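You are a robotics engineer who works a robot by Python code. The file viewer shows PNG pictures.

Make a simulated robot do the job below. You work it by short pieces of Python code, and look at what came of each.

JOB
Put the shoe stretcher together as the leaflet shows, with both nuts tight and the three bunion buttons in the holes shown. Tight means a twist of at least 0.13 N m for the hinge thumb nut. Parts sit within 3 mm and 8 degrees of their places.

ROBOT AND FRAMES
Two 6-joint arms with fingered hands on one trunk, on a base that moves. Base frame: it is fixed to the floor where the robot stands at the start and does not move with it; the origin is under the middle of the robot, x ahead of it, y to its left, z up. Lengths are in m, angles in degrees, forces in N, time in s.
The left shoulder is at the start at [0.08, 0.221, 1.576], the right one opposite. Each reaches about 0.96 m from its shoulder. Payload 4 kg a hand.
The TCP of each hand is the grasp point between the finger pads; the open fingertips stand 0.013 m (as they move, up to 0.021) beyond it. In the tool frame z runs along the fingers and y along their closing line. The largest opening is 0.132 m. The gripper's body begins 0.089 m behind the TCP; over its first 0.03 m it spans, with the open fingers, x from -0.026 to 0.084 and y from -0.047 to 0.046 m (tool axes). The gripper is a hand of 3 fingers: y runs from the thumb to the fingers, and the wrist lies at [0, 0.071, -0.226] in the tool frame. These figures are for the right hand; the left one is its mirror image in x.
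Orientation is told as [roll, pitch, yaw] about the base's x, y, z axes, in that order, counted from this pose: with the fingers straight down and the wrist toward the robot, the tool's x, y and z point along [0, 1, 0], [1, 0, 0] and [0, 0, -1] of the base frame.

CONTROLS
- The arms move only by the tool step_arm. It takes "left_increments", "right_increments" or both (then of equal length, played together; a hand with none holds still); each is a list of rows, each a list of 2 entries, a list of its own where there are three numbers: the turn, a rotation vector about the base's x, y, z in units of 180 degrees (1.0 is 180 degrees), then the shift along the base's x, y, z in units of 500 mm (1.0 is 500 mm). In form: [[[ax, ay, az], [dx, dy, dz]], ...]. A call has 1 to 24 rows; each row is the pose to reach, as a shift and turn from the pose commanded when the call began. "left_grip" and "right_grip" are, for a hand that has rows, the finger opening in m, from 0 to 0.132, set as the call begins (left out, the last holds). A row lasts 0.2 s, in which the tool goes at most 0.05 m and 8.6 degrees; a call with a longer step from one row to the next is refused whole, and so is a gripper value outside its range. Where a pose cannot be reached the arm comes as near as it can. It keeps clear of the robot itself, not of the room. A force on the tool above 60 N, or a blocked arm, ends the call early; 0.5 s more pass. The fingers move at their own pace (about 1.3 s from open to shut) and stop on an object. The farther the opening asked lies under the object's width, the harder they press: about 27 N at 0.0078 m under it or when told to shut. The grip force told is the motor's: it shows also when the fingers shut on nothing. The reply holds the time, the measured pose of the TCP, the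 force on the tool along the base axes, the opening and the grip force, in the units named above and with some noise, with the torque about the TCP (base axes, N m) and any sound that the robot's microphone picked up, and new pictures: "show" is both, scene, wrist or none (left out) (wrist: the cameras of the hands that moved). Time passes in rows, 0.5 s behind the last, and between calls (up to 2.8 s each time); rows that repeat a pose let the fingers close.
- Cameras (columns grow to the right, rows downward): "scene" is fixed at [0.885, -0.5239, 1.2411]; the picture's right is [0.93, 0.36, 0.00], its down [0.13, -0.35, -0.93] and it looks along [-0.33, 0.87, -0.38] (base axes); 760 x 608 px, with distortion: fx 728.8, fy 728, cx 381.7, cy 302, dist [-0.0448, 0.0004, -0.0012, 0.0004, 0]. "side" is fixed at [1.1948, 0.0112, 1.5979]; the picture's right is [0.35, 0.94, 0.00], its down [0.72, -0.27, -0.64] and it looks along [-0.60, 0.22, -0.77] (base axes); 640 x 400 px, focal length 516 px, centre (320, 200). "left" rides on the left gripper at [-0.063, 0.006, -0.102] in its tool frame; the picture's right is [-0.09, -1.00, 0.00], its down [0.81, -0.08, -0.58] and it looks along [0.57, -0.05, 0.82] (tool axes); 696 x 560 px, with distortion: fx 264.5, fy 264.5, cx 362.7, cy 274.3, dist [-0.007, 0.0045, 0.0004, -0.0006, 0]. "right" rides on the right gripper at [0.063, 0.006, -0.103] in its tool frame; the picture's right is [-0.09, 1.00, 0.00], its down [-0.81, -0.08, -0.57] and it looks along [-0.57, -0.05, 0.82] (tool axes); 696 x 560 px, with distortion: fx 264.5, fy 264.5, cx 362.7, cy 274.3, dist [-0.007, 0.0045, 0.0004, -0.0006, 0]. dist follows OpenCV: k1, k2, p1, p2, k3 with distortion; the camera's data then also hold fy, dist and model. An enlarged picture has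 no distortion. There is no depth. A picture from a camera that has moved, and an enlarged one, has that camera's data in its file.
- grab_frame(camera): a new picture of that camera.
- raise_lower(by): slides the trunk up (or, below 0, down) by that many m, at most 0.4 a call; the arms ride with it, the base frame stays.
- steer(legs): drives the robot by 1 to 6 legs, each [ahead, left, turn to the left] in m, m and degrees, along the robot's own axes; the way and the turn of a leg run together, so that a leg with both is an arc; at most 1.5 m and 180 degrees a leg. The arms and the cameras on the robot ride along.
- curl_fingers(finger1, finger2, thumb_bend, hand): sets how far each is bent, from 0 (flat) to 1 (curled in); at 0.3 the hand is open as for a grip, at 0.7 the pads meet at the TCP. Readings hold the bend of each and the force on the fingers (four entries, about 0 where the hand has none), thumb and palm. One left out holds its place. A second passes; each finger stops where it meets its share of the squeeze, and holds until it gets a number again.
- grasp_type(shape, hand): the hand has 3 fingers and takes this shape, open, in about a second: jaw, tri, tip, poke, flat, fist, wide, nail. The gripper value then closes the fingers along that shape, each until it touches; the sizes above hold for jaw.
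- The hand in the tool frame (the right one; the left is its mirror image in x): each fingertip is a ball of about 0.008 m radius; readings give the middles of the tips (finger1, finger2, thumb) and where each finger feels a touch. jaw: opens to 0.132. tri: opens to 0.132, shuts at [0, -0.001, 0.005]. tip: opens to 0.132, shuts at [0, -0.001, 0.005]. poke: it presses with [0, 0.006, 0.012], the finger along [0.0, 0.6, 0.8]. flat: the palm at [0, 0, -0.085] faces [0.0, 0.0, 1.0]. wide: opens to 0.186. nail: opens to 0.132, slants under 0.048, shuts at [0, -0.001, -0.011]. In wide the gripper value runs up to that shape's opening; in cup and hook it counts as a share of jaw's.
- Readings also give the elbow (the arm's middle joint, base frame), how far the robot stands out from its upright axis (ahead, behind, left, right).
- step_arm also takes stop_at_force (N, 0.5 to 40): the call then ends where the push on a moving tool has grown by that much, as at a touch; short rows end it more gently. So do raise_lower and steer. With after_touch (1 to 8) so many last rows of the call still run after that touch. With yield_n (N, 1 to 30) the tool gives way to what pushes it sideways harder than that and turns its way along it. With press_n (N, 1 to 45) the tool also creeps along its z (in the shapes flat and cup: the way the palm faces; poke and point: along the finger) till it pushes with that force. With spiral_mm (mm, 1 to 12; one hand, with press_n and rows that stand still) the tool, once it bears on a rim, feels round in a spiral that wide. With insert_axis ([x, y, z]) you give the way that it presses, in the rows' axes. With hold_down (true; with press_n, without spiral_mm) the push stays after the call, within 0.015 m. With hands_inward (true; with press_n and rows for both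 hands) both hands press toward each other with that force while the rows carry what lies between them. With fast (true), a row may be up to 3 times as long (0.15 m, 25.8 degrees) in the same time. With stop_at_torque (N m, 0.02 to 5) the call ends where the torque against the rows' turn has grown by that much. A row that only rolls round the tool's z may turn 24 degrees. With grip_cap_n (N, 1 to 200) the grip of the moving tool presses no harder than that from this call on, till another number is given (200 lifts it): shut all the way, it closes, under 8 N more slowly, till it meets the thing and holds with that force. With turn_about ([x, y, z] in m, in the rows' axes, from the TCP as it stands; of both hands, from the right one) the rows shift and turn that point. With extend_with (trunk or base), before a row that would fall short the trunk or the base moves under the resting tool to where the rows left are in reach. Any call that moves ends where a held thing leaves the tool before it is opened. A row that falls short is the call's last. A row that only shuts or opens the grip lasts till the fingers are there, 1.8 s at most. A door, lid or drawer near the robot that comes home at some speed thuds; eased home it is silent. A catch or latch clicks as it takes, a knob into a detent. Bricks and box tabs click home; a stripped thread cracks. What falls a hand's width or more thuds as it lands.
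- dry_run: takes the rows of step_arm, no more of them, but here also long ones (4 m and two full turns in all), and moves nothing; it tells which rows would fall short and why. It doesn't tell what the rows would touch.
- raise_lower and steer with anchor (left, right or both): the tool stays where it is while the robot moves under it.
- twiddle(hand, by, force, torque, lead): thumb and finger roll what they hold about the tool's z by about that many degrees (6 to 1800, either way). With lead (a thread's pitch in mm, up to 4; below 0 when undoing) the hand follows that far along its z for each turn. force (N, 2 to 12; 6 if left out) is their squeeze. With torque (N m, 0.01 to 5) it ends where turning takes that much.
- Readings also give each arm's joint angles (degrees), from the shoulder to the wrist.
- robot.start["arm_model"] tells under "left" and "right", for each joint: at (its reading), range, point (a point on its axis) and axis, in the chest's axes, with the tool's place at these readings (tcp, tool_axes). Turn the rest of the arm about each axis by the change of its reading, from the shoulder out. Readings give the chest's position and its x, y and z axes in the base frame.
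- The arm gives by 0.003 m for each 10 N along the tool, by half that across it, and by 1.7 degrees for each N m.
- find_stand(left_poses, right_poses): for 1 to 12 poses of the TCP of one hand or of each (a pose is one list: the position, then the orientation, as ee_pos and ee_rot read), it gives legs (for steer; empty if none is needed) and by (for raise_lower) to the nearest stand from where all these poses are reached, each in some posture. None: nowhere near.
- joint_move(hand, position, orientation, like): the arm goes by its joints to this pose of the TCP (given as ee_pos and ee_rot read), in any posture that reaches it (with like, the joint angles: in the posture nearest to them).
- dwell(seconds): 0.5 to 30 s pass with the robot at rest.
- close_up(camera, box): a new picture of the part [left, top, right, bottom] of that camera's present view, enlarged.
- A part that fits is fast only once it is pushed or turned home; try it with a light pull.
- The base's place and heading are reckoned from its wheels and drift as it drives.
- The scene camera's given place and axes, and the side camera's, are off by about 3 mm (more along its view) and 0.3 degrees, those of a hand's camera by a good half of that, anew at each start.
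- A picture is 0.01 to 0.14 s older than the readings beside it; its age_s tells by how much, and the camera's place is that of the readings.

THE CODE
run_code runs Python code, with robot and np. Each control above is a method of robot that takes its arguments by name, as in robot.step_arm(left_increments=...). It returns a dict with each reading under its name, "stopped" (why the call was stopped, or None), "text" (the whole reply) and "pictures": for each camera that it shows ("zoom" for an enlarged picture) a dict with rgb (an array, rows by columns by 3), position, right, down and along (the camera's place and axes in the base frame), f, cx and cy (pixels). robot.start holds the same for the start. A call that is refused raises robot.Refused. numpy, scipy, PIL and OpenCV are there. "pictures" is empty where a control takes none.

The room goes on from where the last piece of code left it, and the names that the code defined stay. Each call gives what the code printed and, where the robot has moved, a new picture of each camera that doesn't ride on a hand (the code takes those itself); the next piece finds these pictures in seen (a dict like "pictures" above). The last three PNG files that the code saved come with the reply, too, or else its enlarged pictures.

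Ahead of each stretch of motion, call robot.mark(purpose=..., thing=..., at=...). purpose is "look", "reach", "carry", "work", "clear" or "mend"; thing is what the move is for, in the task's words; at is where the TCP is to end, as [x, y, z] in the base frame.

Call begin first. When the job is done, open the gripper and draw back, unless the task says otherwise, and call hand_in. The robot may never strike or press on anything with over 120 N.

Request:
begin()

```text
The code runs in /workdir/runs/start0.
time: 0.0
left_ee_pos: [0.4418, 0.5934, 0.9858]
left_ee_rot: [-0.1, 0.1, 0.1]
left_force: [0.6, -0.2, -0.3]
left_moment: [0.03, 0.0, -0.02]
left_gripper_width: 0.1319
left_grasp_force: 0.0
left_shape: jaw
left_bend: [0.3, 0.3, 0.3]
left_finger forces: [0.0, 0.0, 0.0, 0.0, 0.0, 0.0]
left_fingertips: [[-0.0132, 0.0738, 0.0046], [0.0121, 0.0733, 0.0049], [-0.0001, -0.0749, 0.004]]
left_joint angles: [40.9, 31.8, 0.0, 53.8, -27.6, -115.2, -46.1]
left_elbow: [0.2518, 0.3705, 1.2763]
right_ee_pos: [0.6029, -0.0742, 0.9852]
right_ee_rot: [-0.2, 0.1, 0.0]
right_force: [0.1, -0.6, -1.1]
right_moment: [0.01, -0.01, 0.02]
right_gripper_width: 0.1318
right_grasp_force: 0.1
right_shape: jaw
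right_bend: [0.3, 0.3, 0.3]
right_finger forces: [0.0, 0.0, 0.0, 0.0, 0.0, 0.0]
right_fingertips: [[0.0118, 0.0748, 0.0052], [-0.0124, 0.0735, 0.0054], [0.0, -0.0756, 0.0039]]
right_joint angles: [-13.9, 42.9, 0.0, 34.3, 9.9, -115.8, 15.0]
right_elbow: [0.3554, -0.1516, 1.3282]
trunk travel left (down, up): [-0.828, 0.012]
robot x, y, heading: [-0.0001, 0.0026, 0.1]
stands out: [0.735, 0.29, 0.65, 0.305]
chest position: [0.0056, 0.0017, 1.5742]
chest axes: [[1.0, 0.0, -0.0031], [0.0, 1.0, -0.0014], [0.0031, 0.0014, 1.0]]
at 0 s; pictures: scene, side
```

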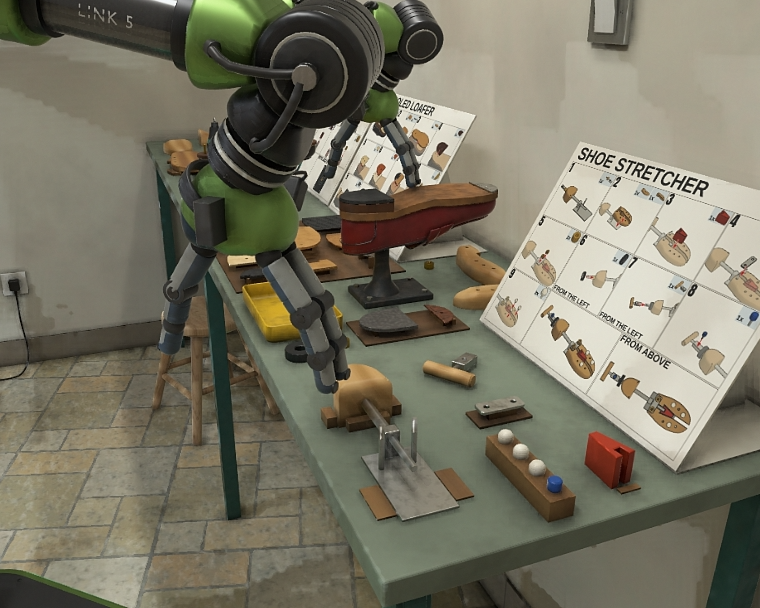

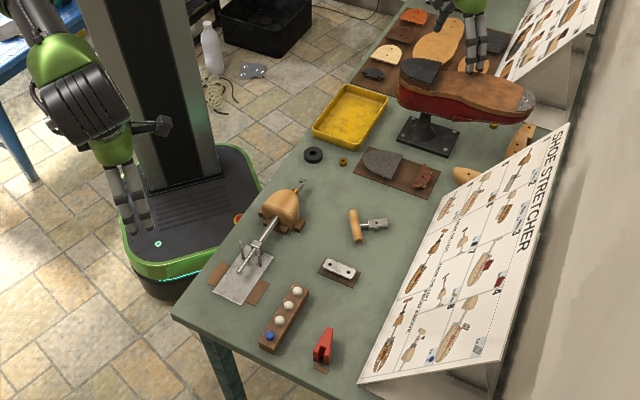

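```python
from PIL import Image
import cv2, os
def save(pic, name):
    Image.fromarray(np.asarray(pic['rgb']).astype(np.uint8)).save(name)
def cu(cam, box, name=None):
    r = robot.close_up(camera=cam, box=box)
    p = r['pictures']['zoom']
    if name: save(p, name)
    return p
print(robot.start.keys())
p=cu('scene',[470,130,760,480],'a.png'); print(p['rgb'].shape, {k:v for k,v in p.items() if k!='rgb'})
p=cu('scene',[540,140,680,270],'b.png')
p=cu('scene',[630,170,760,300],'c.png')
```

```text
dict_keys(['stopped', 'text', 'time', 'left_ee_pos', 'left_ee_rot', 'left_force', 'left_moment', 'left_gripper_width', 'left_grasp_force', 'left_shape', 'left_bend', 'left_finger forces', 'left_fingertips', 'left_joint angles', 'left_elbow', 'right_ee_pos', 'right_ee_rot', 'right_force', 'right_moment', 'right_gripper_width', 'right_grasp_force', 'right_shape', 'right_bend', 'right_finger forces', 'right_fingertips', 'right_joint angles', 'right_elbow', 'trunk travel left (down, up)', 'robot x, y, heading', 'stands out', 'chest position', 'chest axes', 'pictures', 'arm_model'])
(607, 760, 3) {'position': array([ 0.885 , -0.5239,  1.2411]), 'right': array([0.9346, 0.3556, 0.    ]), 'down': array([ 0.1335, -0.3509, -0.9268]), 'along': array([-0.3296,  0.8662, -0.3755]), 'f': 1243.6, 'cx': 84.2, 'cy': 297.3, 'age_s': 0.039}
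at 0 s; pictures: a.png, b.png, c.png
```

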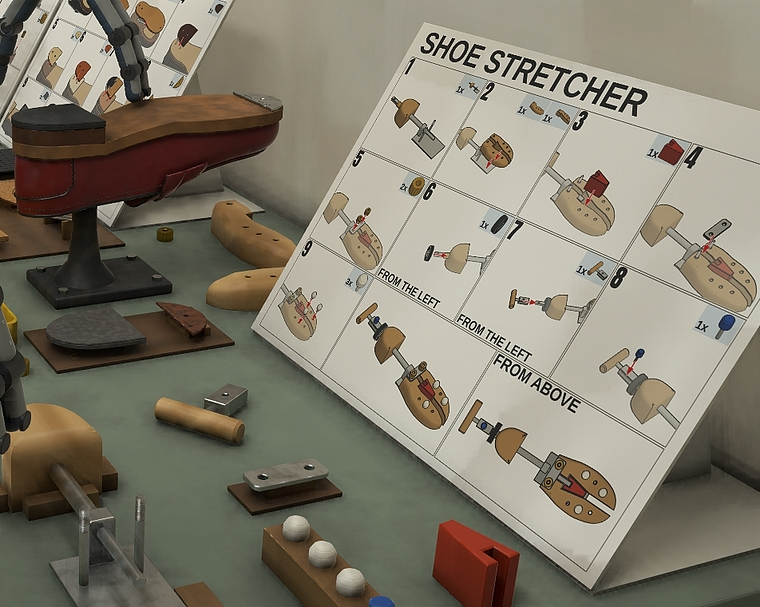

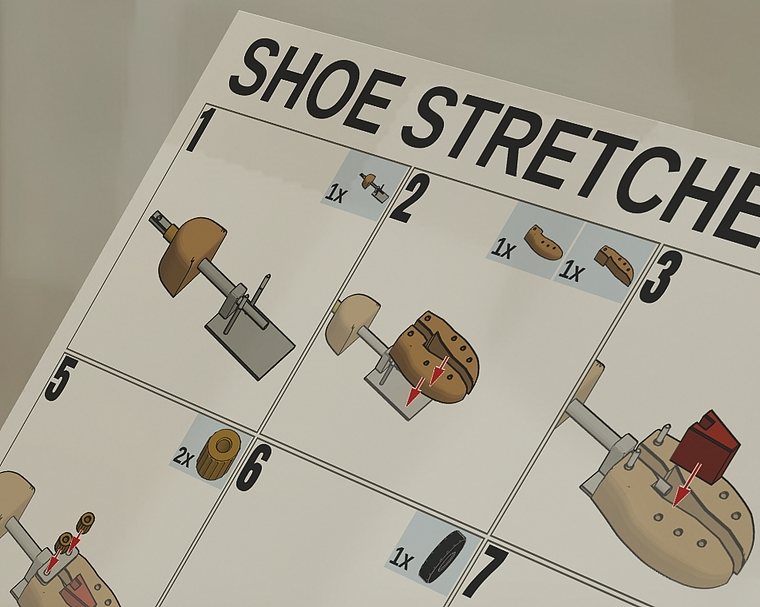

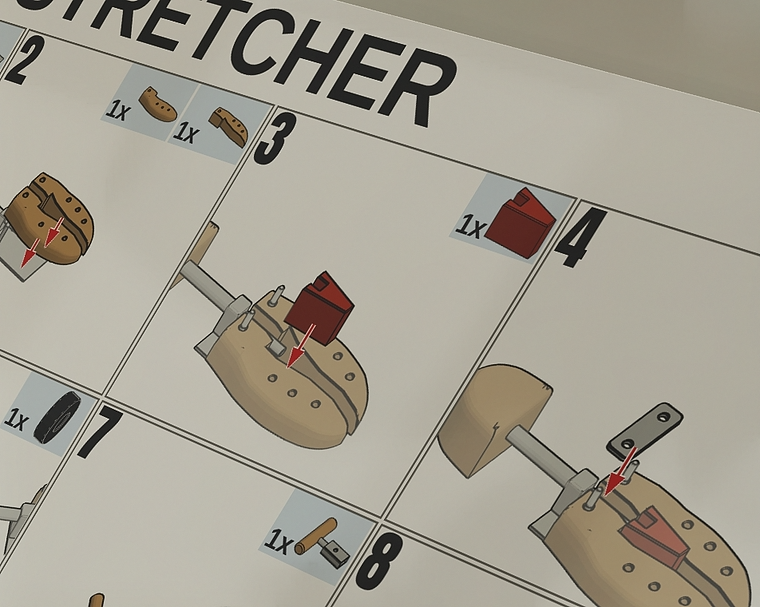

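```python
def ray(p,u,v):
    d = np.array(p['along'])+np.array(p['right'])*(u-p['cx'])/p['f']+np.array(p['down'])*(v-p['cy'])/p['f']
    return np.array(p['position']), d/np.linalg.norm(d)
def proj(p,X):
    X=np.asarray(X,float); d=X-np.array(p['position'])
    z=d@np.array(p['along'])
    return np.stack([p['cx']+p['f']*(d@np.array(p['right']))/z, p['cy']+p['f']*(d@np.array(p['down']))/z],-1)
def tri(obs):
    A=np.zeros((3,3));b=np.zeros(3)
    rs=[ray(*o) for o in obs]
    for o,d in rs:
        M=np.eye(3)-np.outer(d,d);A+=M;b+=M@o
    X=np.linalg.solve(A,b)
    return X,[round(float(np.linalg.norm(np.cross(X-o,d)))*1000,1) for o,d in rs]
def onz(p,u,v,z):
    o,d=ray(p,u,v); return o+d*(z-o[2])/d[2]
np.set_printoptions(precision=4,suppress=True,linewidth=150)
for k,v in robot.start['pictures'].items(): print(k,{a:b for a,b in v.items() if a!='rgb'})
p=cu('scene',[500,200,625,300],'a.png')
p=cu('scene',[590,250,715,350],'b.png')
p=cu('scene',[640,290,760,390],'c.png')
```

```text
scene {'position': array([ 0.885 , -0.5239,  1.2411]), 'right': array([0.9346, 0.3556, 0.    ]), 'down': array([ 0.1335, -0.3509, -0.9268]), 'along': array([-0.3296,  0.8662, -0.3755]), 'f': 728.8, 'cx': 381.7, 'cy': 302.0, 'fy': 728.0, 'dist': array([-0.0448,  0.0004, -0.0012,  0.0004,  0.    ]), 'model': 'radial', 'age_s': 0.039}
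right {'position': array([ 0.6095, -0.0105,  1.0877]), 'right': array([ 0.9958, -0.092 ,  0.0006]), 'down': array([-0.0756, -0.8141,  0.5758]), 'along': array([-0.0525, -0.5734, -0.8176]), 'f': 264.5, 'cx': 362.7, 'cy': 274.3, 'fy': 264.5, 'dist': array([-0.007 ,  0.0045,  0.0004, -0.0006,  0.    ]), 'model': 'radial', 'age_s': 0.045}
left {'position': array([0.448 , 0.5325, 1.0884]), 'right': array([-0.9959, -0.0912,  0.0012]), 'down': array([-0.0741,  0.8158,  0.5736]), 'along': array([-0.0533,  0.5711, -0.8192]), 'f': 264.5, 'cx': 362.7, 'cy': 274.3, 'fy': 264.5, 'dist': array([-0.007 ,  0.0045,  0.0004, -0.0006,  0.    ]), 'model': 'radial', 'age_s': 0.057}
side {'position': array([1.1948, 0.0112, 1.5979]), 'right': array([0.3516, 0.9361, 0.    ]), 'down': array([ 0.7218, -0.2711, -0.6367]), 'along': array([-0.5961,  0.2239, -0.7711]), 'f': 516.1, 'cx': 320.0, 'cy': 200.0, 'age_s': 0.048}
at 0 s; pictures: a.png, b.png, c.png
```

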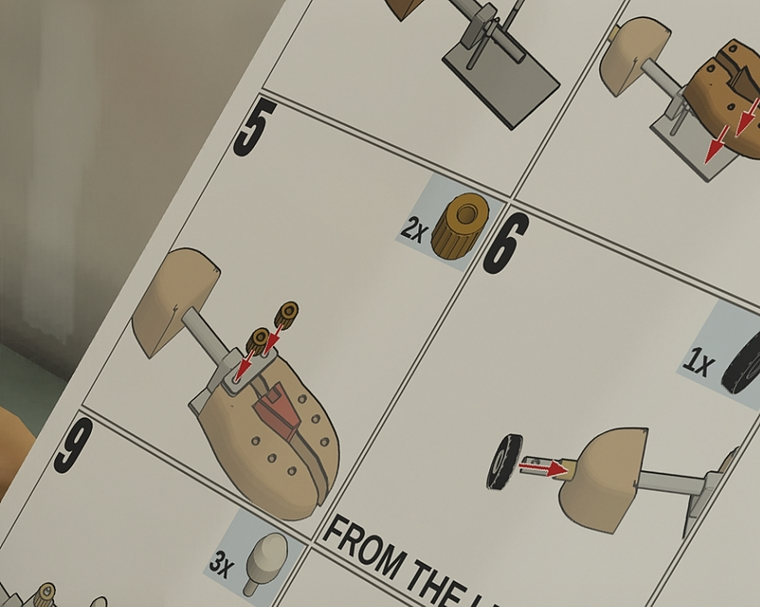

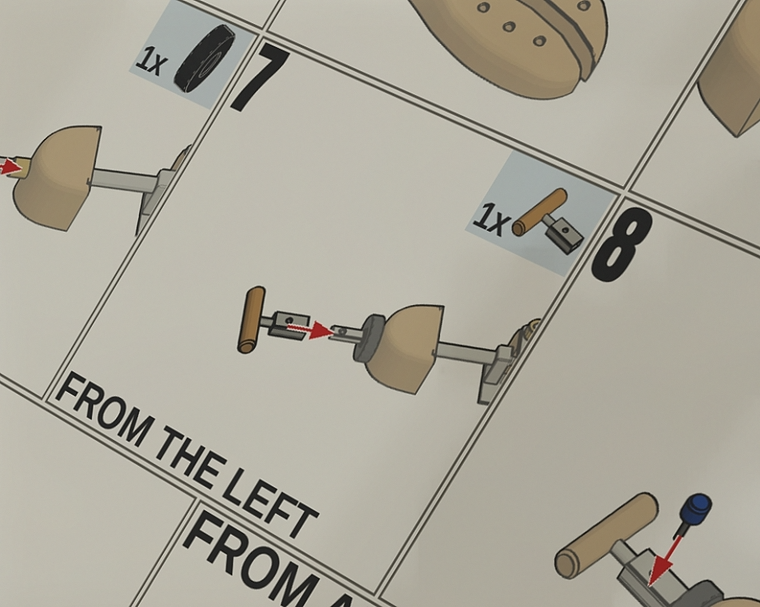

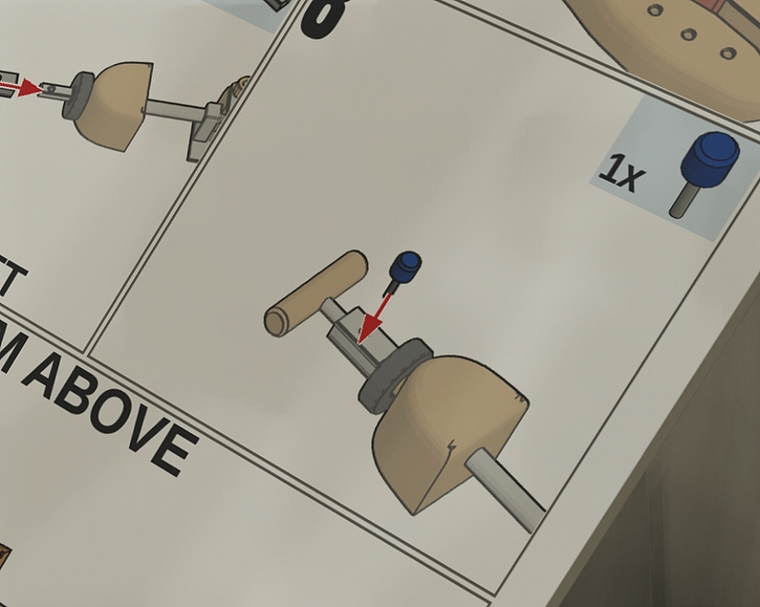

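```python
p=cu('scene',[470,260,570,340],'a.png')
p=cu('scene',[515,290,640,390],'b.png')
p=cu('scene',[585,345,710,445],'c.png')
```

```text
at 0 s; pictures: a.png, b.png, c.png
```

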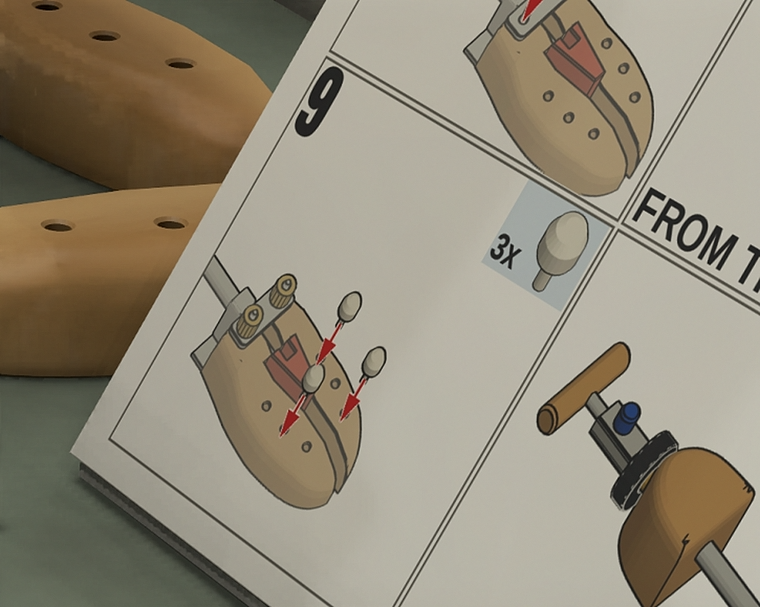

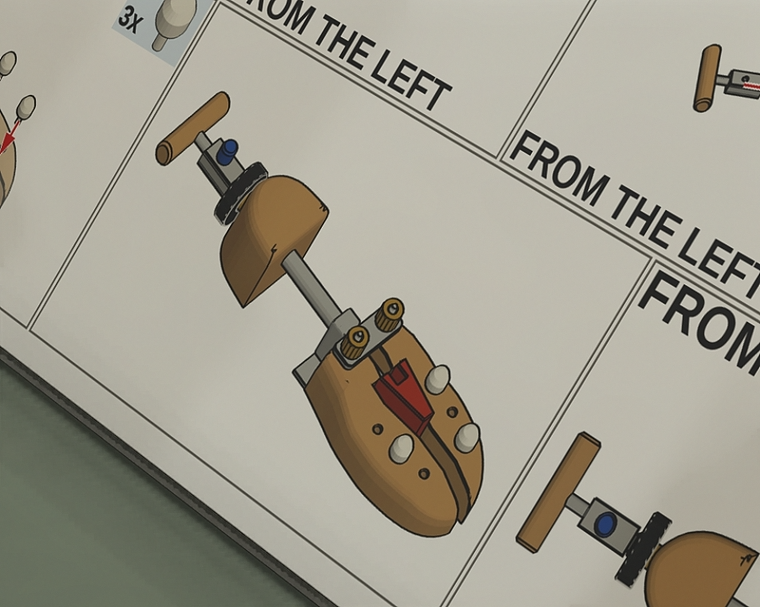

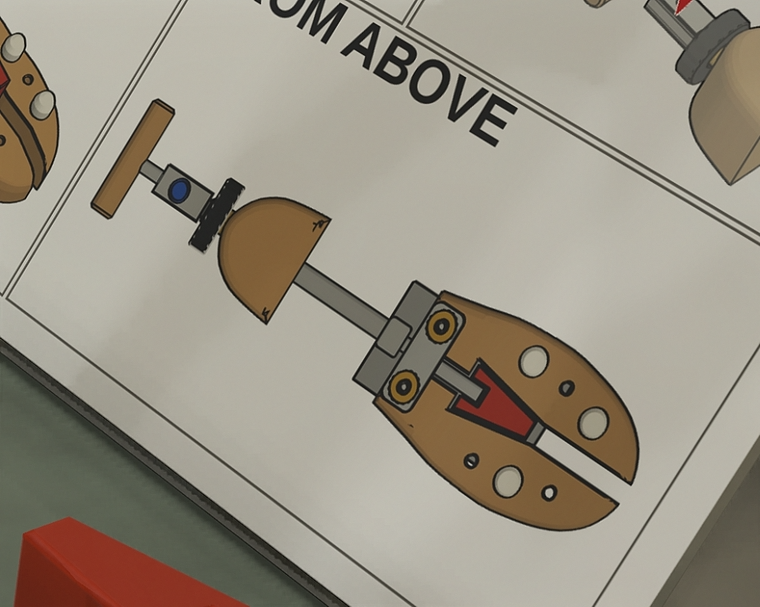

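```python
def undist(p,u,v):
    if 'dist' in p and p['dist'] is not None:
        K=np.array([[p['f'],0,p['cx']],[0,p.get('fy',p['f']),p['cy']],[0,0,1]])
        q=cv2.undistortPoints(np.array([[[u,v]]],float),K,np.array(p['dist'],float))[0,0]
        return q
    return np.array([(u-p['cx'])/p['f'],(v-p['cy'])/p['f']])
def ray(p,u,v):
    x,y=undist(p,u,v)
    d = np.array(p['along'])+np.array(p['right'])*x+np.array(p['down'])*y
    return np.array(p['position']), d/np.linalg.norm(d)
def proj(p,X):
    X=np.asarray(X,float); d=X-np.array(p['position'])
    z=d@np.array(p['along']); x=(d@np.array(p['right']))/z; y=(d@np.array(p['down']))/z
    if 'dist' in p and p['dist'] is not None:
        k1,k2,p1,p2,k3=p['dist']; r2=x*x+y*y; k=1+k1*r2+k2*r2*r2+k3*r2**3
        x,y=x*k+2*p1*x*y+p2*(r2+2*x*x), y*k+p1*(r2+2*y*y)+2*p2*x*y
    return np.stack([p['cx']+p['f']*x, p['cy']+p.get('fy',p['f'])*y],-1)
S0=robot.start['pictures']['scene']; D0=robot.start['pictures']['side']
TL=tri([(S0,582,142),(D0,569,124)]);BR=tri([(S0,677,473),(D0,358,383)]);BL=tri([(S0,480,320),(D0,452,193)])
print(TL,BR,BL)
TL=TL[0];BR=BR[0];BL=BL[0]
ex=(BR-BL);W=np.linalg.norm(ex);ex/=W; ey=(BL-TL); H=np.linalg.norm(ey); ey/=H; print(W,H,ex@ey)
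def rect(cam,O,ex,ey,w,h,res,name,P=None):
    # O top-left
    cs=np.array([O,O+ex*w,O+ey*h,O+ex*w+ey*h])
    if P is None:
        base=robot.grab_frame(camera=cam)['pictures'][cam]
        uv=proj(base,cs); Hh,Ww=base['rgb'].shape[:2]
        box=[int(max(0,uv[:,0].min()-2)),int(max(0,uv[:,1].min()-2)),int(min(Ww,uv[:,0].max()+2)),int(min(Hh,uv[:,1].max()+2))]
        P=cu(cam,box)
    a,b=np.meshgrid(np.arange(int(w/res))*res,np.arange(int(h/res))*res)
    X=O+a[...,None]*ex+b[...,None]*ey
    m=proj(P,X).astype(np.float32)
    im=cv2.remap(np.asarray(P['rgb']).astype(np.uint8),m[...,0],m[...,1],cv2.INTER_CUBIC)
    if name: Image.fromarray(im).save(name)
    return im
_=rect('scene',TL+ex*W*0.6+ey*H*0.68,ex,ey,W*0.4,H*0.32,0.00016,'a.png')
p=cu('scene',[300,330,500,530],'b.png')
p=cu('side',[190,160,340,320],'c.png')
```

```text
(array([0.7766, 0.5753, 1.0623]), [2.4, 2.4]) (array([0.9456, 0.1679, 0.7987]), [2.7, 2.7]) (array([0.6547, 0.5028, 0.792 ]), [4.3, 4.3])
0.44367601266546863 0.3052012992820501 -0.09602298324003254
at 0 s; pictures: a.png, b.png, c.png
```

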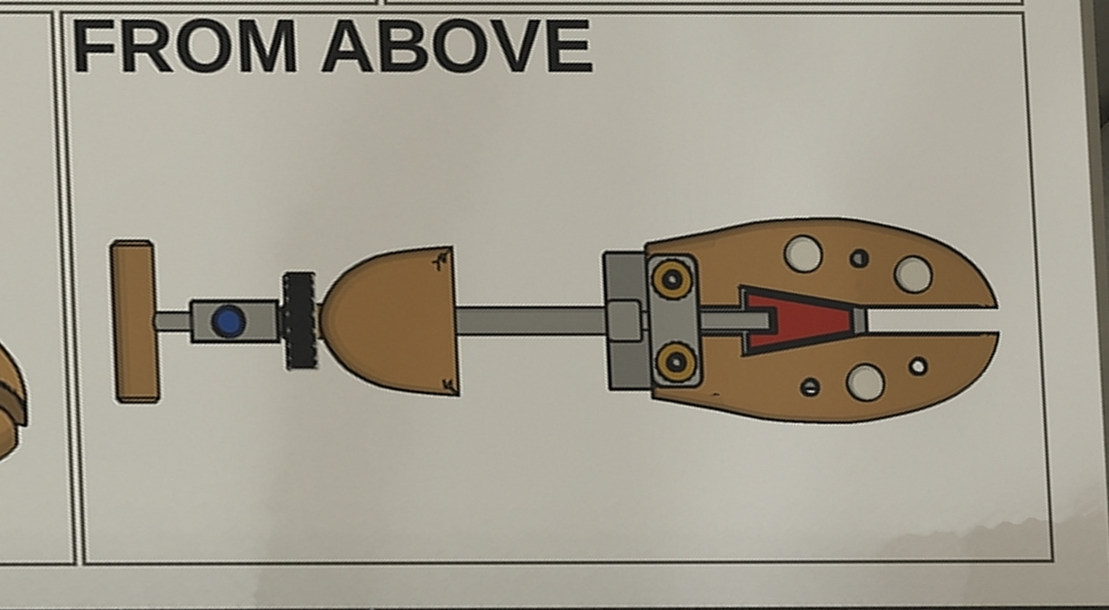

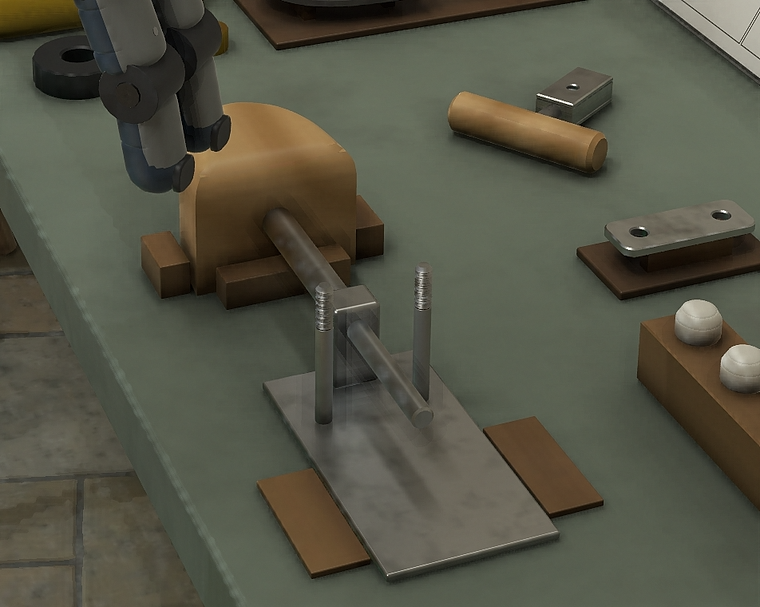

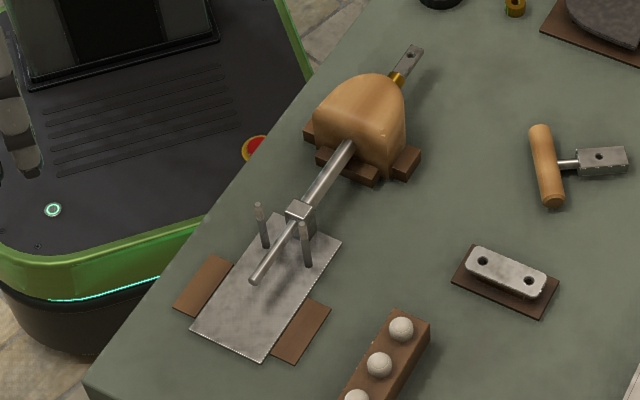

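```python
p=cu('scene',[400,220,530,324],'a.png')
p=cu('side',[430,100,570,200],'b.png')
p=cu('scene',[470,390,660,540],'c.png')
```

```text
at 0 s; pictures: a.png, b.png, c.png
```

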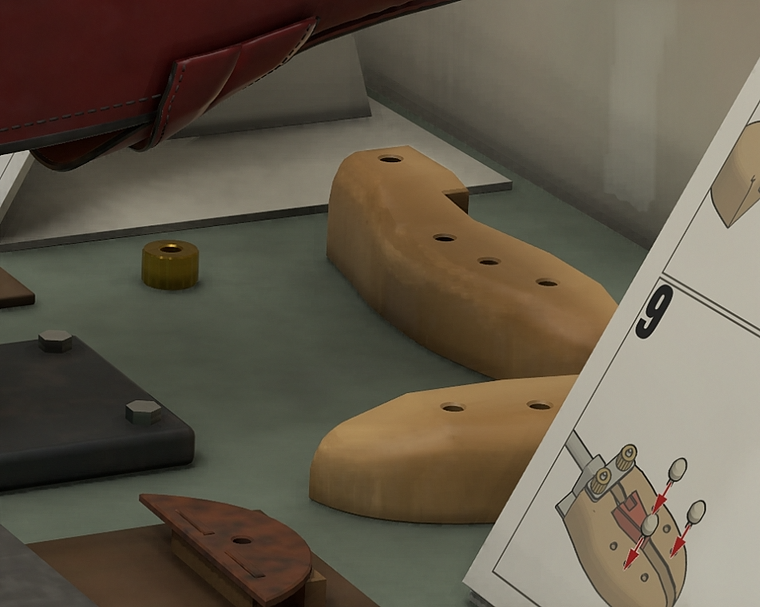

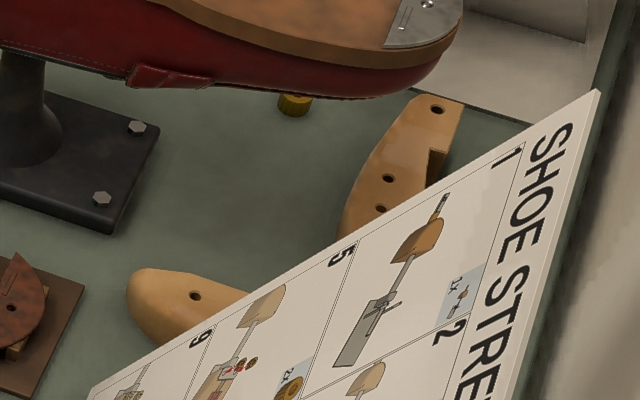

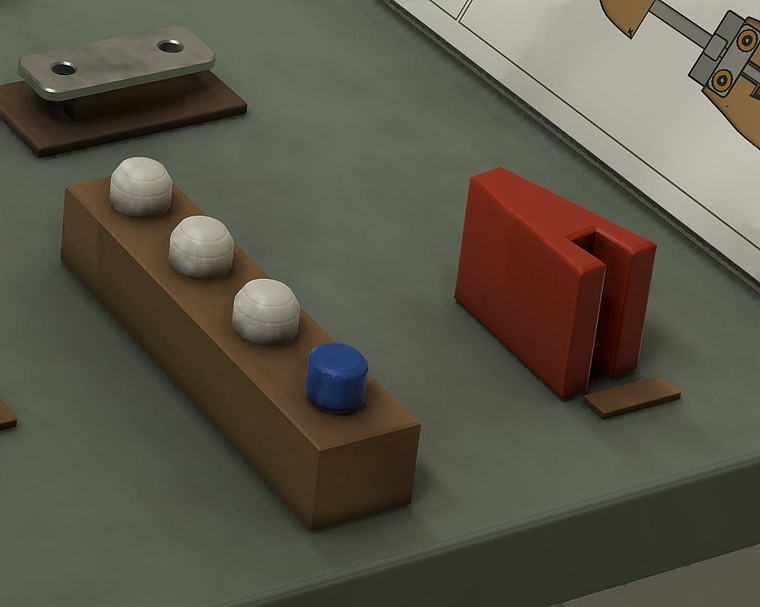

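```python
save(robot.start['pictures']['left'],'a.png');save(robot.start['pictures']['right'],'b.png')
p=cu('side',[240,240,400,390],'c.png')
print(robot.start['arm_model'])
```

```text
{'left': {'at': [40.85, 31.8, 0.0, 53.84, -27.62, -115.16, -46.09], 'range': [[-107.0, 107.0], [-66.0, 124.0], [0.0, 0.0], [2.0, 147.0], [-164.0, 164.0], [-115.0, 115.0], [-172.0, 172.0]], 'point': [[0.0747, 0.2184, 0.1043], [0.0751, 0.2186, 0.0007], [0.1202, 0.2575, -0.0947], [0.2498, 0.3694, -0.2973], [0.3303, 0.4389, -0.3431], [0.5058, 0.5906, -0.36], [0.4611, 0.5907, -0.4139]], 'axis': [[-0.0031, -0.0014, 1.0], [0.6541, -0.7564, 0.001], [0.0, 0.0, 0.0], [0.6541, -0.7564, 0.001], [-0.7544, -0.6524, 0.0728], [0.5544, -0.6926, -0.4615], [0.6389, -0.0012, 0.7693]], 'slides': [False, False, False, False, False, False, False], 'tcp': [0.4362, 0.591, -0.586], 'tool_axes': [[-0.0002, 1.0, 0.0018], [1.0, 0.0002, 0.0051], [0.0051, 0.0018, -1.0]]}, 'right': {'at': [-13.87, 42.86, 0.0, 34.26, 9.86, -115.84, 15.05], 'range': [[-107.0, 107.0], [-66.0, 124.0], [0.0, 0.0], [2.0, 147.0], [-164.0, 164.0], [-115.0, 115.0], [-172.0, 172.0]], 'point': [[0.0747, -0.2232, 0.1037], [0.0751, -0.2231, 0.0001], [0.1496, -0.2046, -0.0821], [0.3505, -0.1549, -0.248], [0.446, -0.1313, -0.3091], [0.6663, -0.0768, -0.3602], [0.6216, -0.0767, -0.414]], 'axis': [[0.0031, 0.0014, -1.0], [0.2397, -0.9708, -0.0006], [0.0, 0.0, 0.0], [0.2397, -0.9708, -0.0006], [0.9471, 0.234, -0.2197], [0.1997, -0.9654, -0.1676], [-0.639, 0.0014, -0.7692]], 'slides': [False, False, False, False, False, False, False], 'tcp': [0.5967, -0.0764, -0.5861], 'tool_axes': [[0.0, 1.0, 0.0018], [1.0, 0.0, 0.0049], [0.0049, 0.0018, -1.0]]}}
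at 0 s; pictures: a.png, b.png, c.png
```

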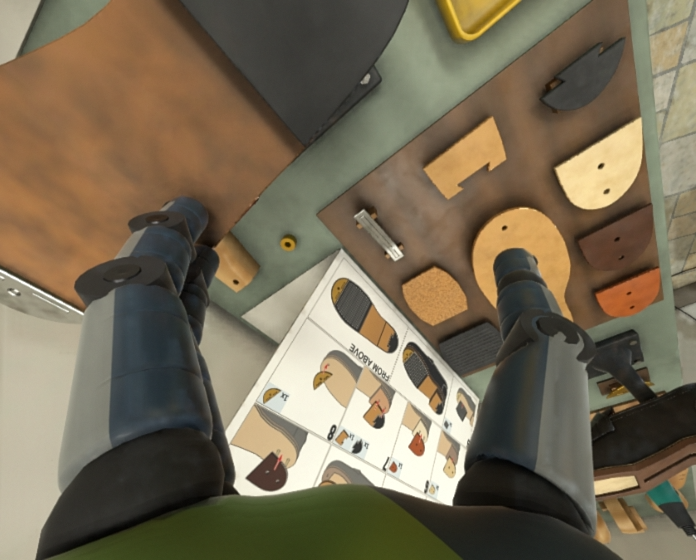

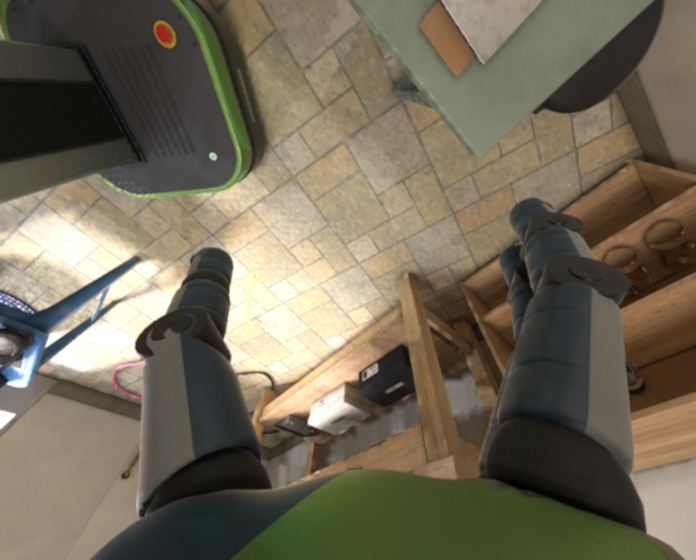

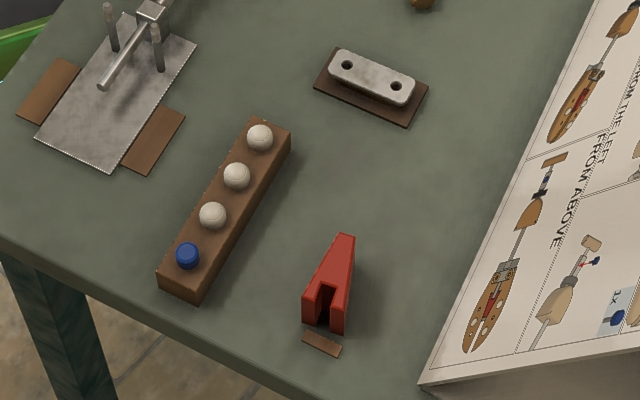

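```python
Z={}
def zz(key,cam,box,name=None,scale=1):
    p=cu(cam,box); Z[key]=p
    if name: show(p,name,scale=scale)
    return p
def show(p,name,pts=None,lines=None,scale=1,crop=None,grid=True):
    im=np.asarray(p['rgb']).astype(np.uint8).copy()
    x0,y0=0,0
    if crop is not None:
        x0,y0,x1,y1=[int(c) for c in crop]; im=im[y0:y1,x0:x1]
    if scale!=1: im=cv2.resize(im,None,fx=scale,fy=scale,interpolation=cv2.INTER_CUBIC)
    im=np.ascontiguousarray(im)
    T=lambda q:(int(round(((q[0]-x0+0.5)*scale-0.5)*16)),int(round(((q[1]-y0+0.5)*scale-0.5)*16)))
    if lines is not None:
        for L in lines:
            q=proj(p,np.array(L))
            for a,b in zip(q[:-1],q[1:]): cv2.line(im,T(a),T(b),(0,255,255),1,cv2.LINE_AA,4)
    if pts is not None:
        for q in proj(p,np.array(pts).reshape(-1,3)):
            cv2.circle(im,T(q),2*16,(255,0,255),-1,cv2.LINE_AA,4)
    Image.fromarray(im).save(name)
zz('s_fr','scene',[350,405,480,525],'a.png')
zz('d_fr','side',[195,225,305,310],'b.png')
zz('d_heel','side',[245,140,355,240],'c.png')
for k in Z: print(k,Z[k]['rgb'].shape,Z[k]['f'],Z[k]['cx'],Z[k]['cy'])
```

```text
s_fr (607, 760, 3) 3643.0 212.5 -516.1
d_fr (400, 640, 3) 2428.9 649.4 -117.6
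d_heel (400, 640, 3) 2064.6 400.0 240.0
at 0 s; pictures: a.png, b.png, c.png
```

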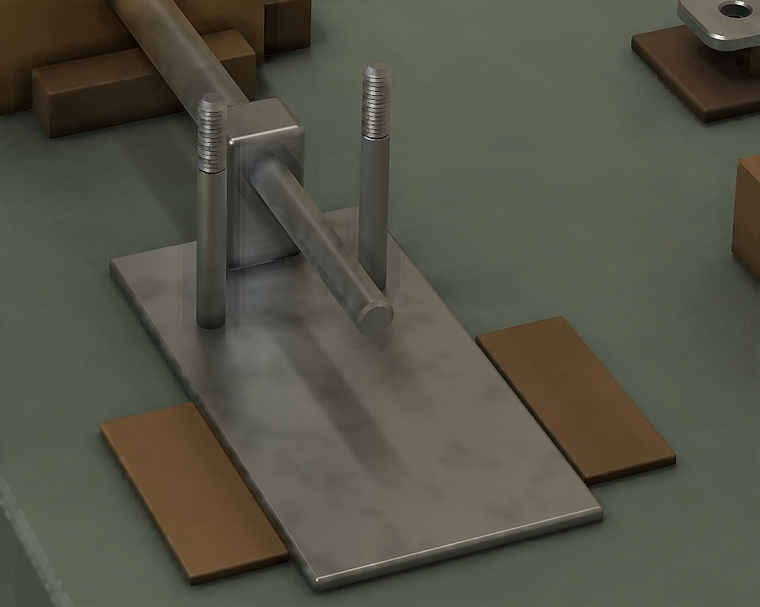

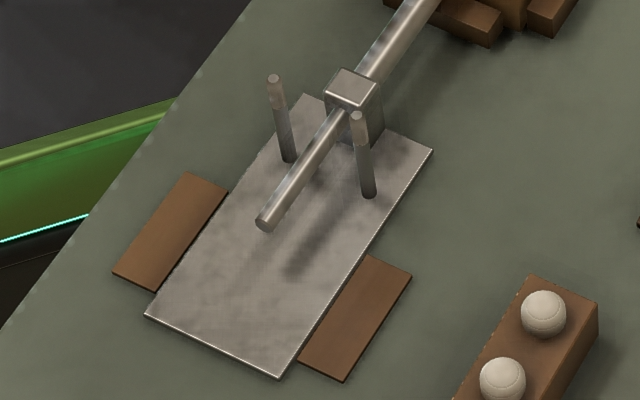

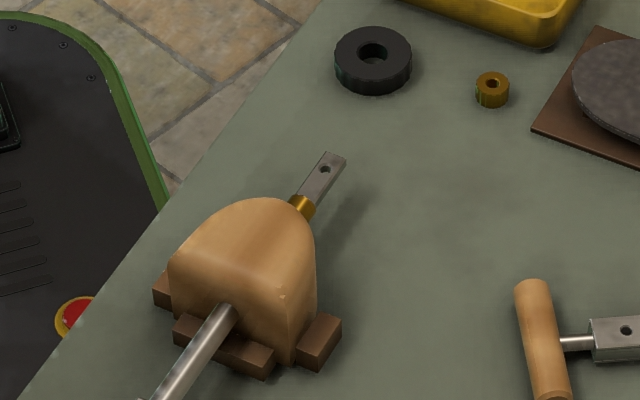

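```python
s,d=Z['s_fr'],Z['d_fr']
pairs={'postA_top':((211,98),(273,78)),'postB_top':((376,65),(357,116)),
'postA_bot':((211,322),(289,157)),'plate_fr':((317,580),(145,315)),'plate_fl':((602,508),(279,378)),
'plate_br':((110,260),(304,93)),'rodend':((376,319),(264,226)),'padA':((191,578),(112,271)),'padB':((676,457),(343,379)),'padB2':((561,316),(412,275)),'padA2':((100,424),(188,171))}
for k,(a,b) in pairs.items(): print(k,*tri([(s,*a),(d,*b)]))
zz('s_btn','scene',[475,420,595,525],'a.png')
zz('d_btn','side',[245,280,351,355],'b.png')
zz('s_wedge','scene',[555,410,675,505],'c.png')
```

```text
postA_top [0.6608 0.0626 0.8552] [0.9, 0.9]
postB_top [0.6874 0.0871 0.8545] [0.7, 0.7]
postA_bot [0.6609 0.0624 0.8021] [0.8, 0.8]
plate_fr [ 0.7083 -0.0057  0.8014] [0.2, 0.2]
plate_fl [0.7513 0.0339 0.8012] [0.7, 0.7]
plate_br [0.6332 0.076  0.8017] [0.6, 0.6]
rodend [0.7022 0.0443 0.8249] [0.8, 0.8]
padA [ 0.6859 -0.0131  0.8013] [0.6, 0.6]
padB [0.76   0.0555 0.8003] [1.2, 1.2]
padB2 [0.727  0.0919 0.8006] [0.7, 0.7]
padA2 [0.6523 0.0242 0.8009] [0.6, 0.6]
at 0 s; pictures: a.png, b.png, c.png
```

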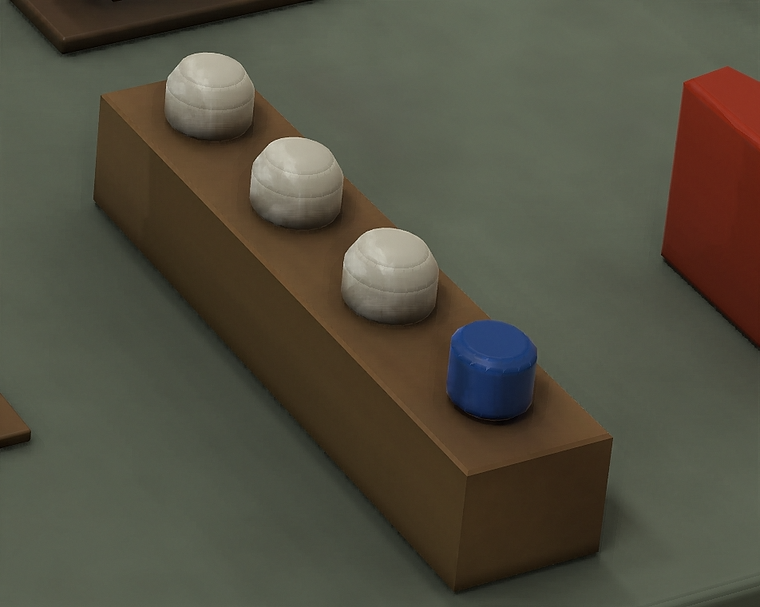

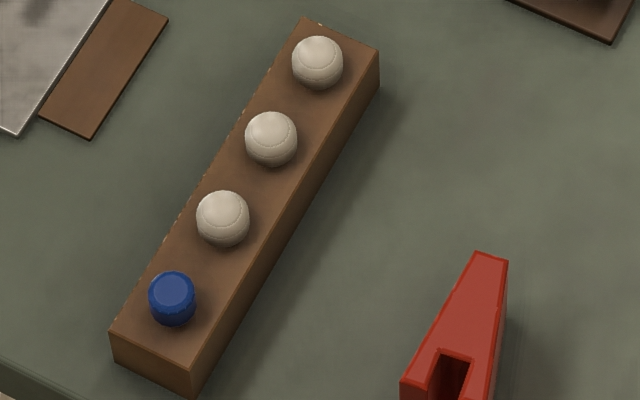

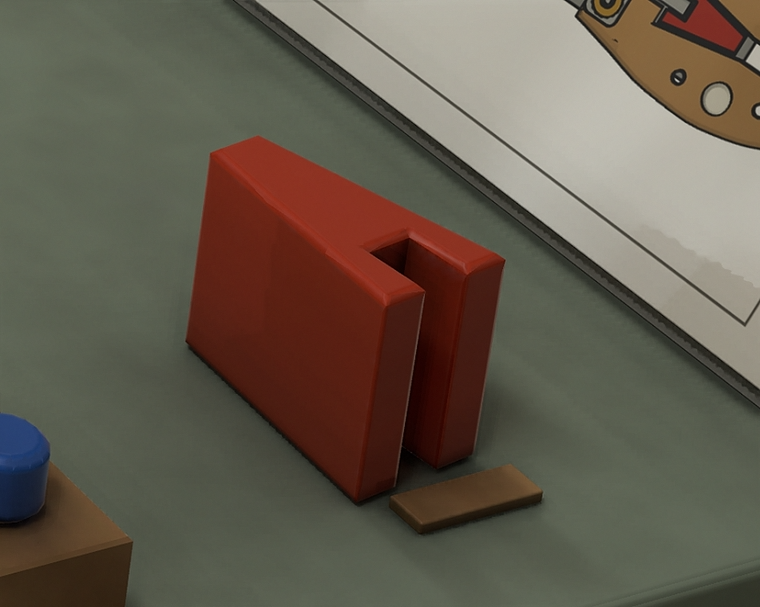

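```python
zz('d_wedge','side',[275,315,381,381],'a.png')
zz('s_plate','scene',[415,335,540,435],'b.png')
zz('d_plate','side',[310,200,416,290],'c.png')
```

```text
at 0 s; pictures: a.png, b.png, c.png
```

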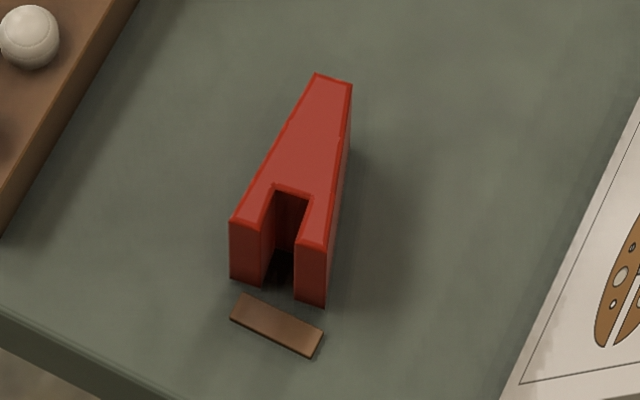

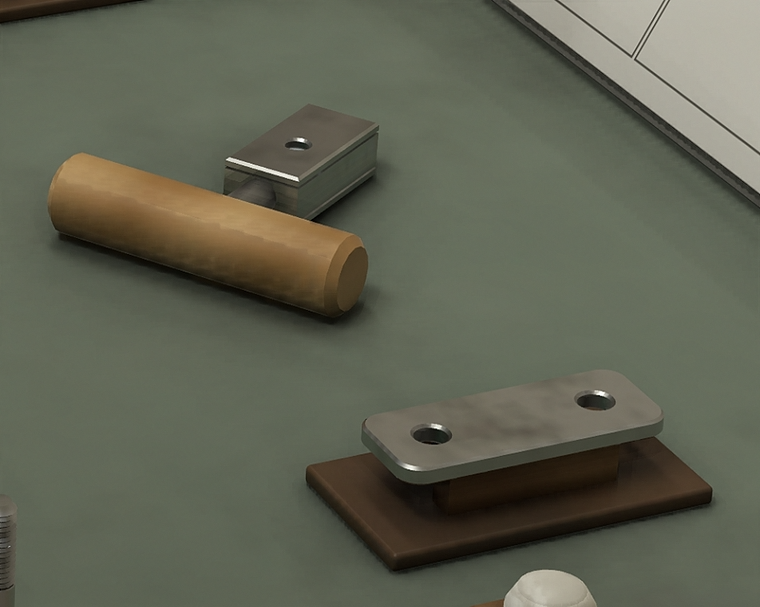

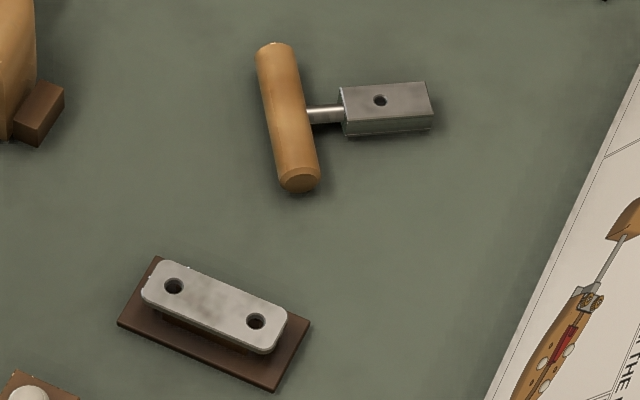

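```python
zz('s_toe','scene',[405,225,531,325],'a.png')
zz('d_toe','side',[444,116,550,192],'b.png')
zz('l_toe','left',[200,200,330,304],'c.png')
```

```text
at 0 s; pictures: a.png, b.png, c.png
```

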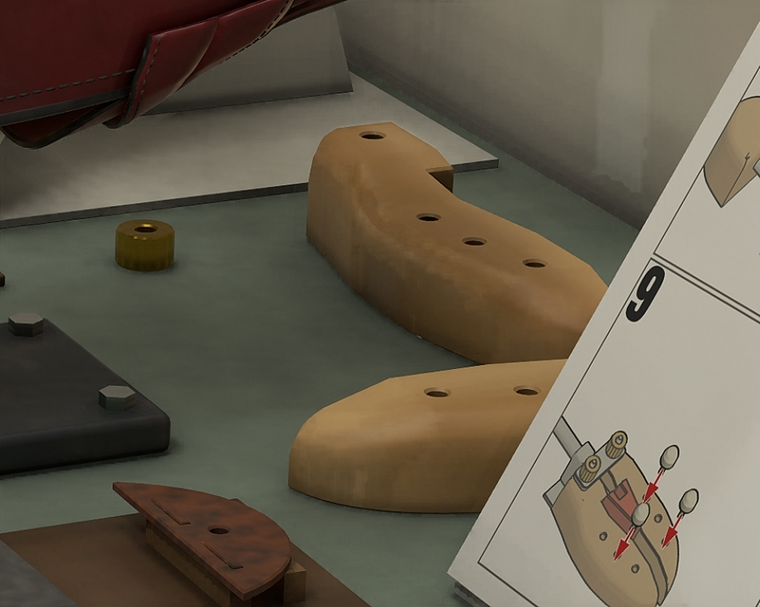

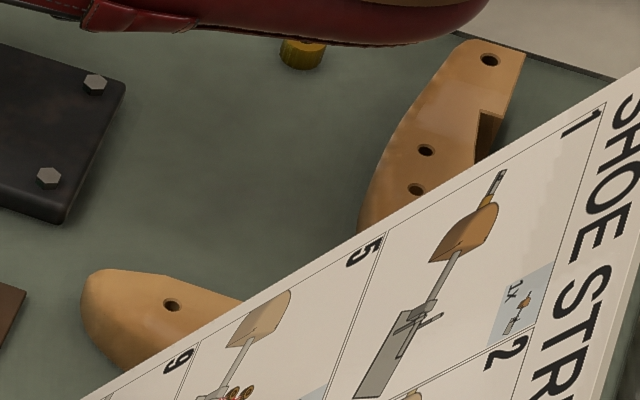

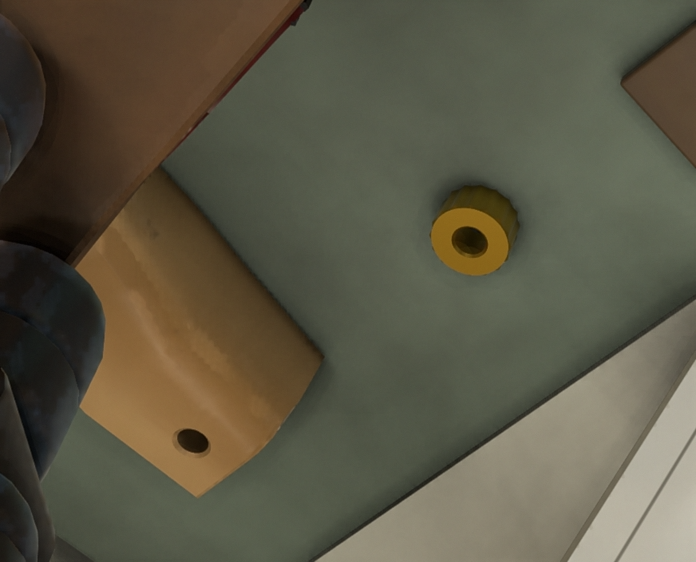

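```python
M={}
def T2(name,*obs):
    o=[(Z[k] if isinstance(k,str) else k,u,v) for k,u,v in obs]
    X,r=tri(o); M[name]=X; print(name,X,r); return X
T2('toeA_hinge',('s_toe',372,135),('d_toe',490,60),('l_toe',191,441))
T2('toeA_hinge2',('s_toe',372,135),('d_toe',490,60))
T2('toeA_h1',('s_toe',428,217),('d_toe',426,150))
T2('toeA_h2',('s_toe',474,241),('d_toe',416,190))
T2('toeB_h3',('s_toe',436,392),('d_toe',171,304))
T2('nut2',('s_toe',145,228),('l_toe',470,241))
T2('bolt1',('s_toe',26,317),('d_toe',94,81));T2('bolt2',('s_toe',116,392),('d_toe',49,175))
T2('hp1',('s_plate',432,433),('d_plate',173,286));T2('hp2',('s_plate',595,399),('d_plate',255,321))
T2('hole_handle',('s_plate',297,144),('d_plate',380,100))
T2('h_c1',('s_plate',308,104),('d_plate',426,82));T2('h_c2',('s_plate',378,124),('d_plate',432,113));T2('h_c3',('s_plate',298,180),('d_plate',346,120));T2('h_c4',('s_plate',226,160),('d_plate',341,88))
T2('h_end',('s_plate',352,279),('d_plate',300,182))
T2('w_tip1',('s_wedge',210,153),('d_wedge',315,73));T2('w_tip2',('s_wedge',259,136),('d_wedge',353,84))
T2('w_b1',('s_wedge',386,303),('d_wedge',229,221));T2('w_b2',('s_wedge',504,260),('d_wedge',327,249))
T2('w_b1low',('s_wedge',358,503),('d_wedge',230,278));T2('w_b2low',('s_wedge',473,455),('d_wedge',325,308))
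T2('w_slot',('s_wedge',409,235),('d_wedge',309,197))
T2('rack1',('s_btn',469,475),('d_btn',108,331));T2('rack2',('s_btn',612,437),('d_btn',189,368));T2('rack3',('s_btn',101,96),('d_btn',303,17))
T2('rack1low',('s_btn',455,591),('d_btn',113,361))
T2('pin_top',('s_btn',495,340),('d_btn',172,291))
T2('b1',('s_btn',209,96),('d_btn',317,63));T2('b2',('s_btn',296,183),('d_btn',271,138));T2('b3',('s_btn',390,275),('d_btn',223,218))
zz('s_shoe','scene',[330,160,520,312],'a.png')
zz('d_shoe','side',[385,40,585,165],'b.png')
zz('s_wheel','scene',[260,310,386,410],'c.png')
```

```text
toeA_hinge [0.5769 0.7285 0.8359] [4.3, 2.3, 4.6]
toeA_hinge2 [0.5738 0.7309 0.8321] [2.1, 2.1]
toeA_h1 [0.6039 0.6818 0.8248] [2.1, 2.1]
toeA_h2 [0.6219 0.6648 0.825 ] [2.0, 2.0]
toeB_h3 [0.6413 0.5409 0.8253] [1.9, 1.9]
nut2 [0.5196 0.6897 0.8088] [3.7, 3.7]
bolt1 [0.5123 0.584  0.815 ] [2.0, 2.0]
bolt2 [0.5534 0.5397 0.8136] [1.8, 1.8]
hp1 [0.7366 0.2024 0.8153] [1.1, 1.1]
hp2 [0.763  0.227  0.8149] [1.1, 1.1]
hole_handle [0.6787 0.3203 0.8118] [1.4, 1.4]
h_c1 [0.6753 0.3438 0.81  ] [1.1, 1.1]
h_c2 [0.6923 0.3386 0.8107] [1.5, 1.5]
h_c3 [0.6838 0.302  0.8125] [1.4, 1.4]
h_c4 [0.6665 0.3074 0.8115] [1.2, 1.2]
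h_end [0.7032 0.2727 0.8071] [1.5, 1.5]
w_tip1 [0.8554 0.151  0.8349] [0.8, 0.8]
w_tip2 [0.8622 0.1591 0.8351] [1.1, 1.1]
w_b1 [0.8859 0.1157 0.8353] [0.7, 0.7]
w_b2 [0.902  0.1363 0.8347] [1.4, 1.4]
w_b1low [0.8858 0.1156 0.7979] [1.0, 1.0]
w_b2low [0.9021 0.1362 0.7973] [1.1, 1.1]
w_slot [0.8875 0.1369 0.8354] [1.2, 1.2]
rack1 [0.835  0.0416 0.8215] [0.7, 0.7]
rack2 [0.8548 0.0607 0.8211] [1.1, 1.1]
rack3 [0.7538 0.1306 0.821 ] [0.8, 0.8]
rack1low [0.8346 0.0412 0.799 ] [0.9, 0.9]
pin_top [0.835  0.0624 0.8334] [0.6, 0.6]
b1 [0.7743 0.1286 0.8268] [0.6, 0.6]
b2 [0.7943 0.1066 0.8267] [0.8, 0.8]
b3 [0.8147 0.0844 0.8267] [0.7, 0.7]
at 0 s; pictures: a.png, b.png, c.png
```

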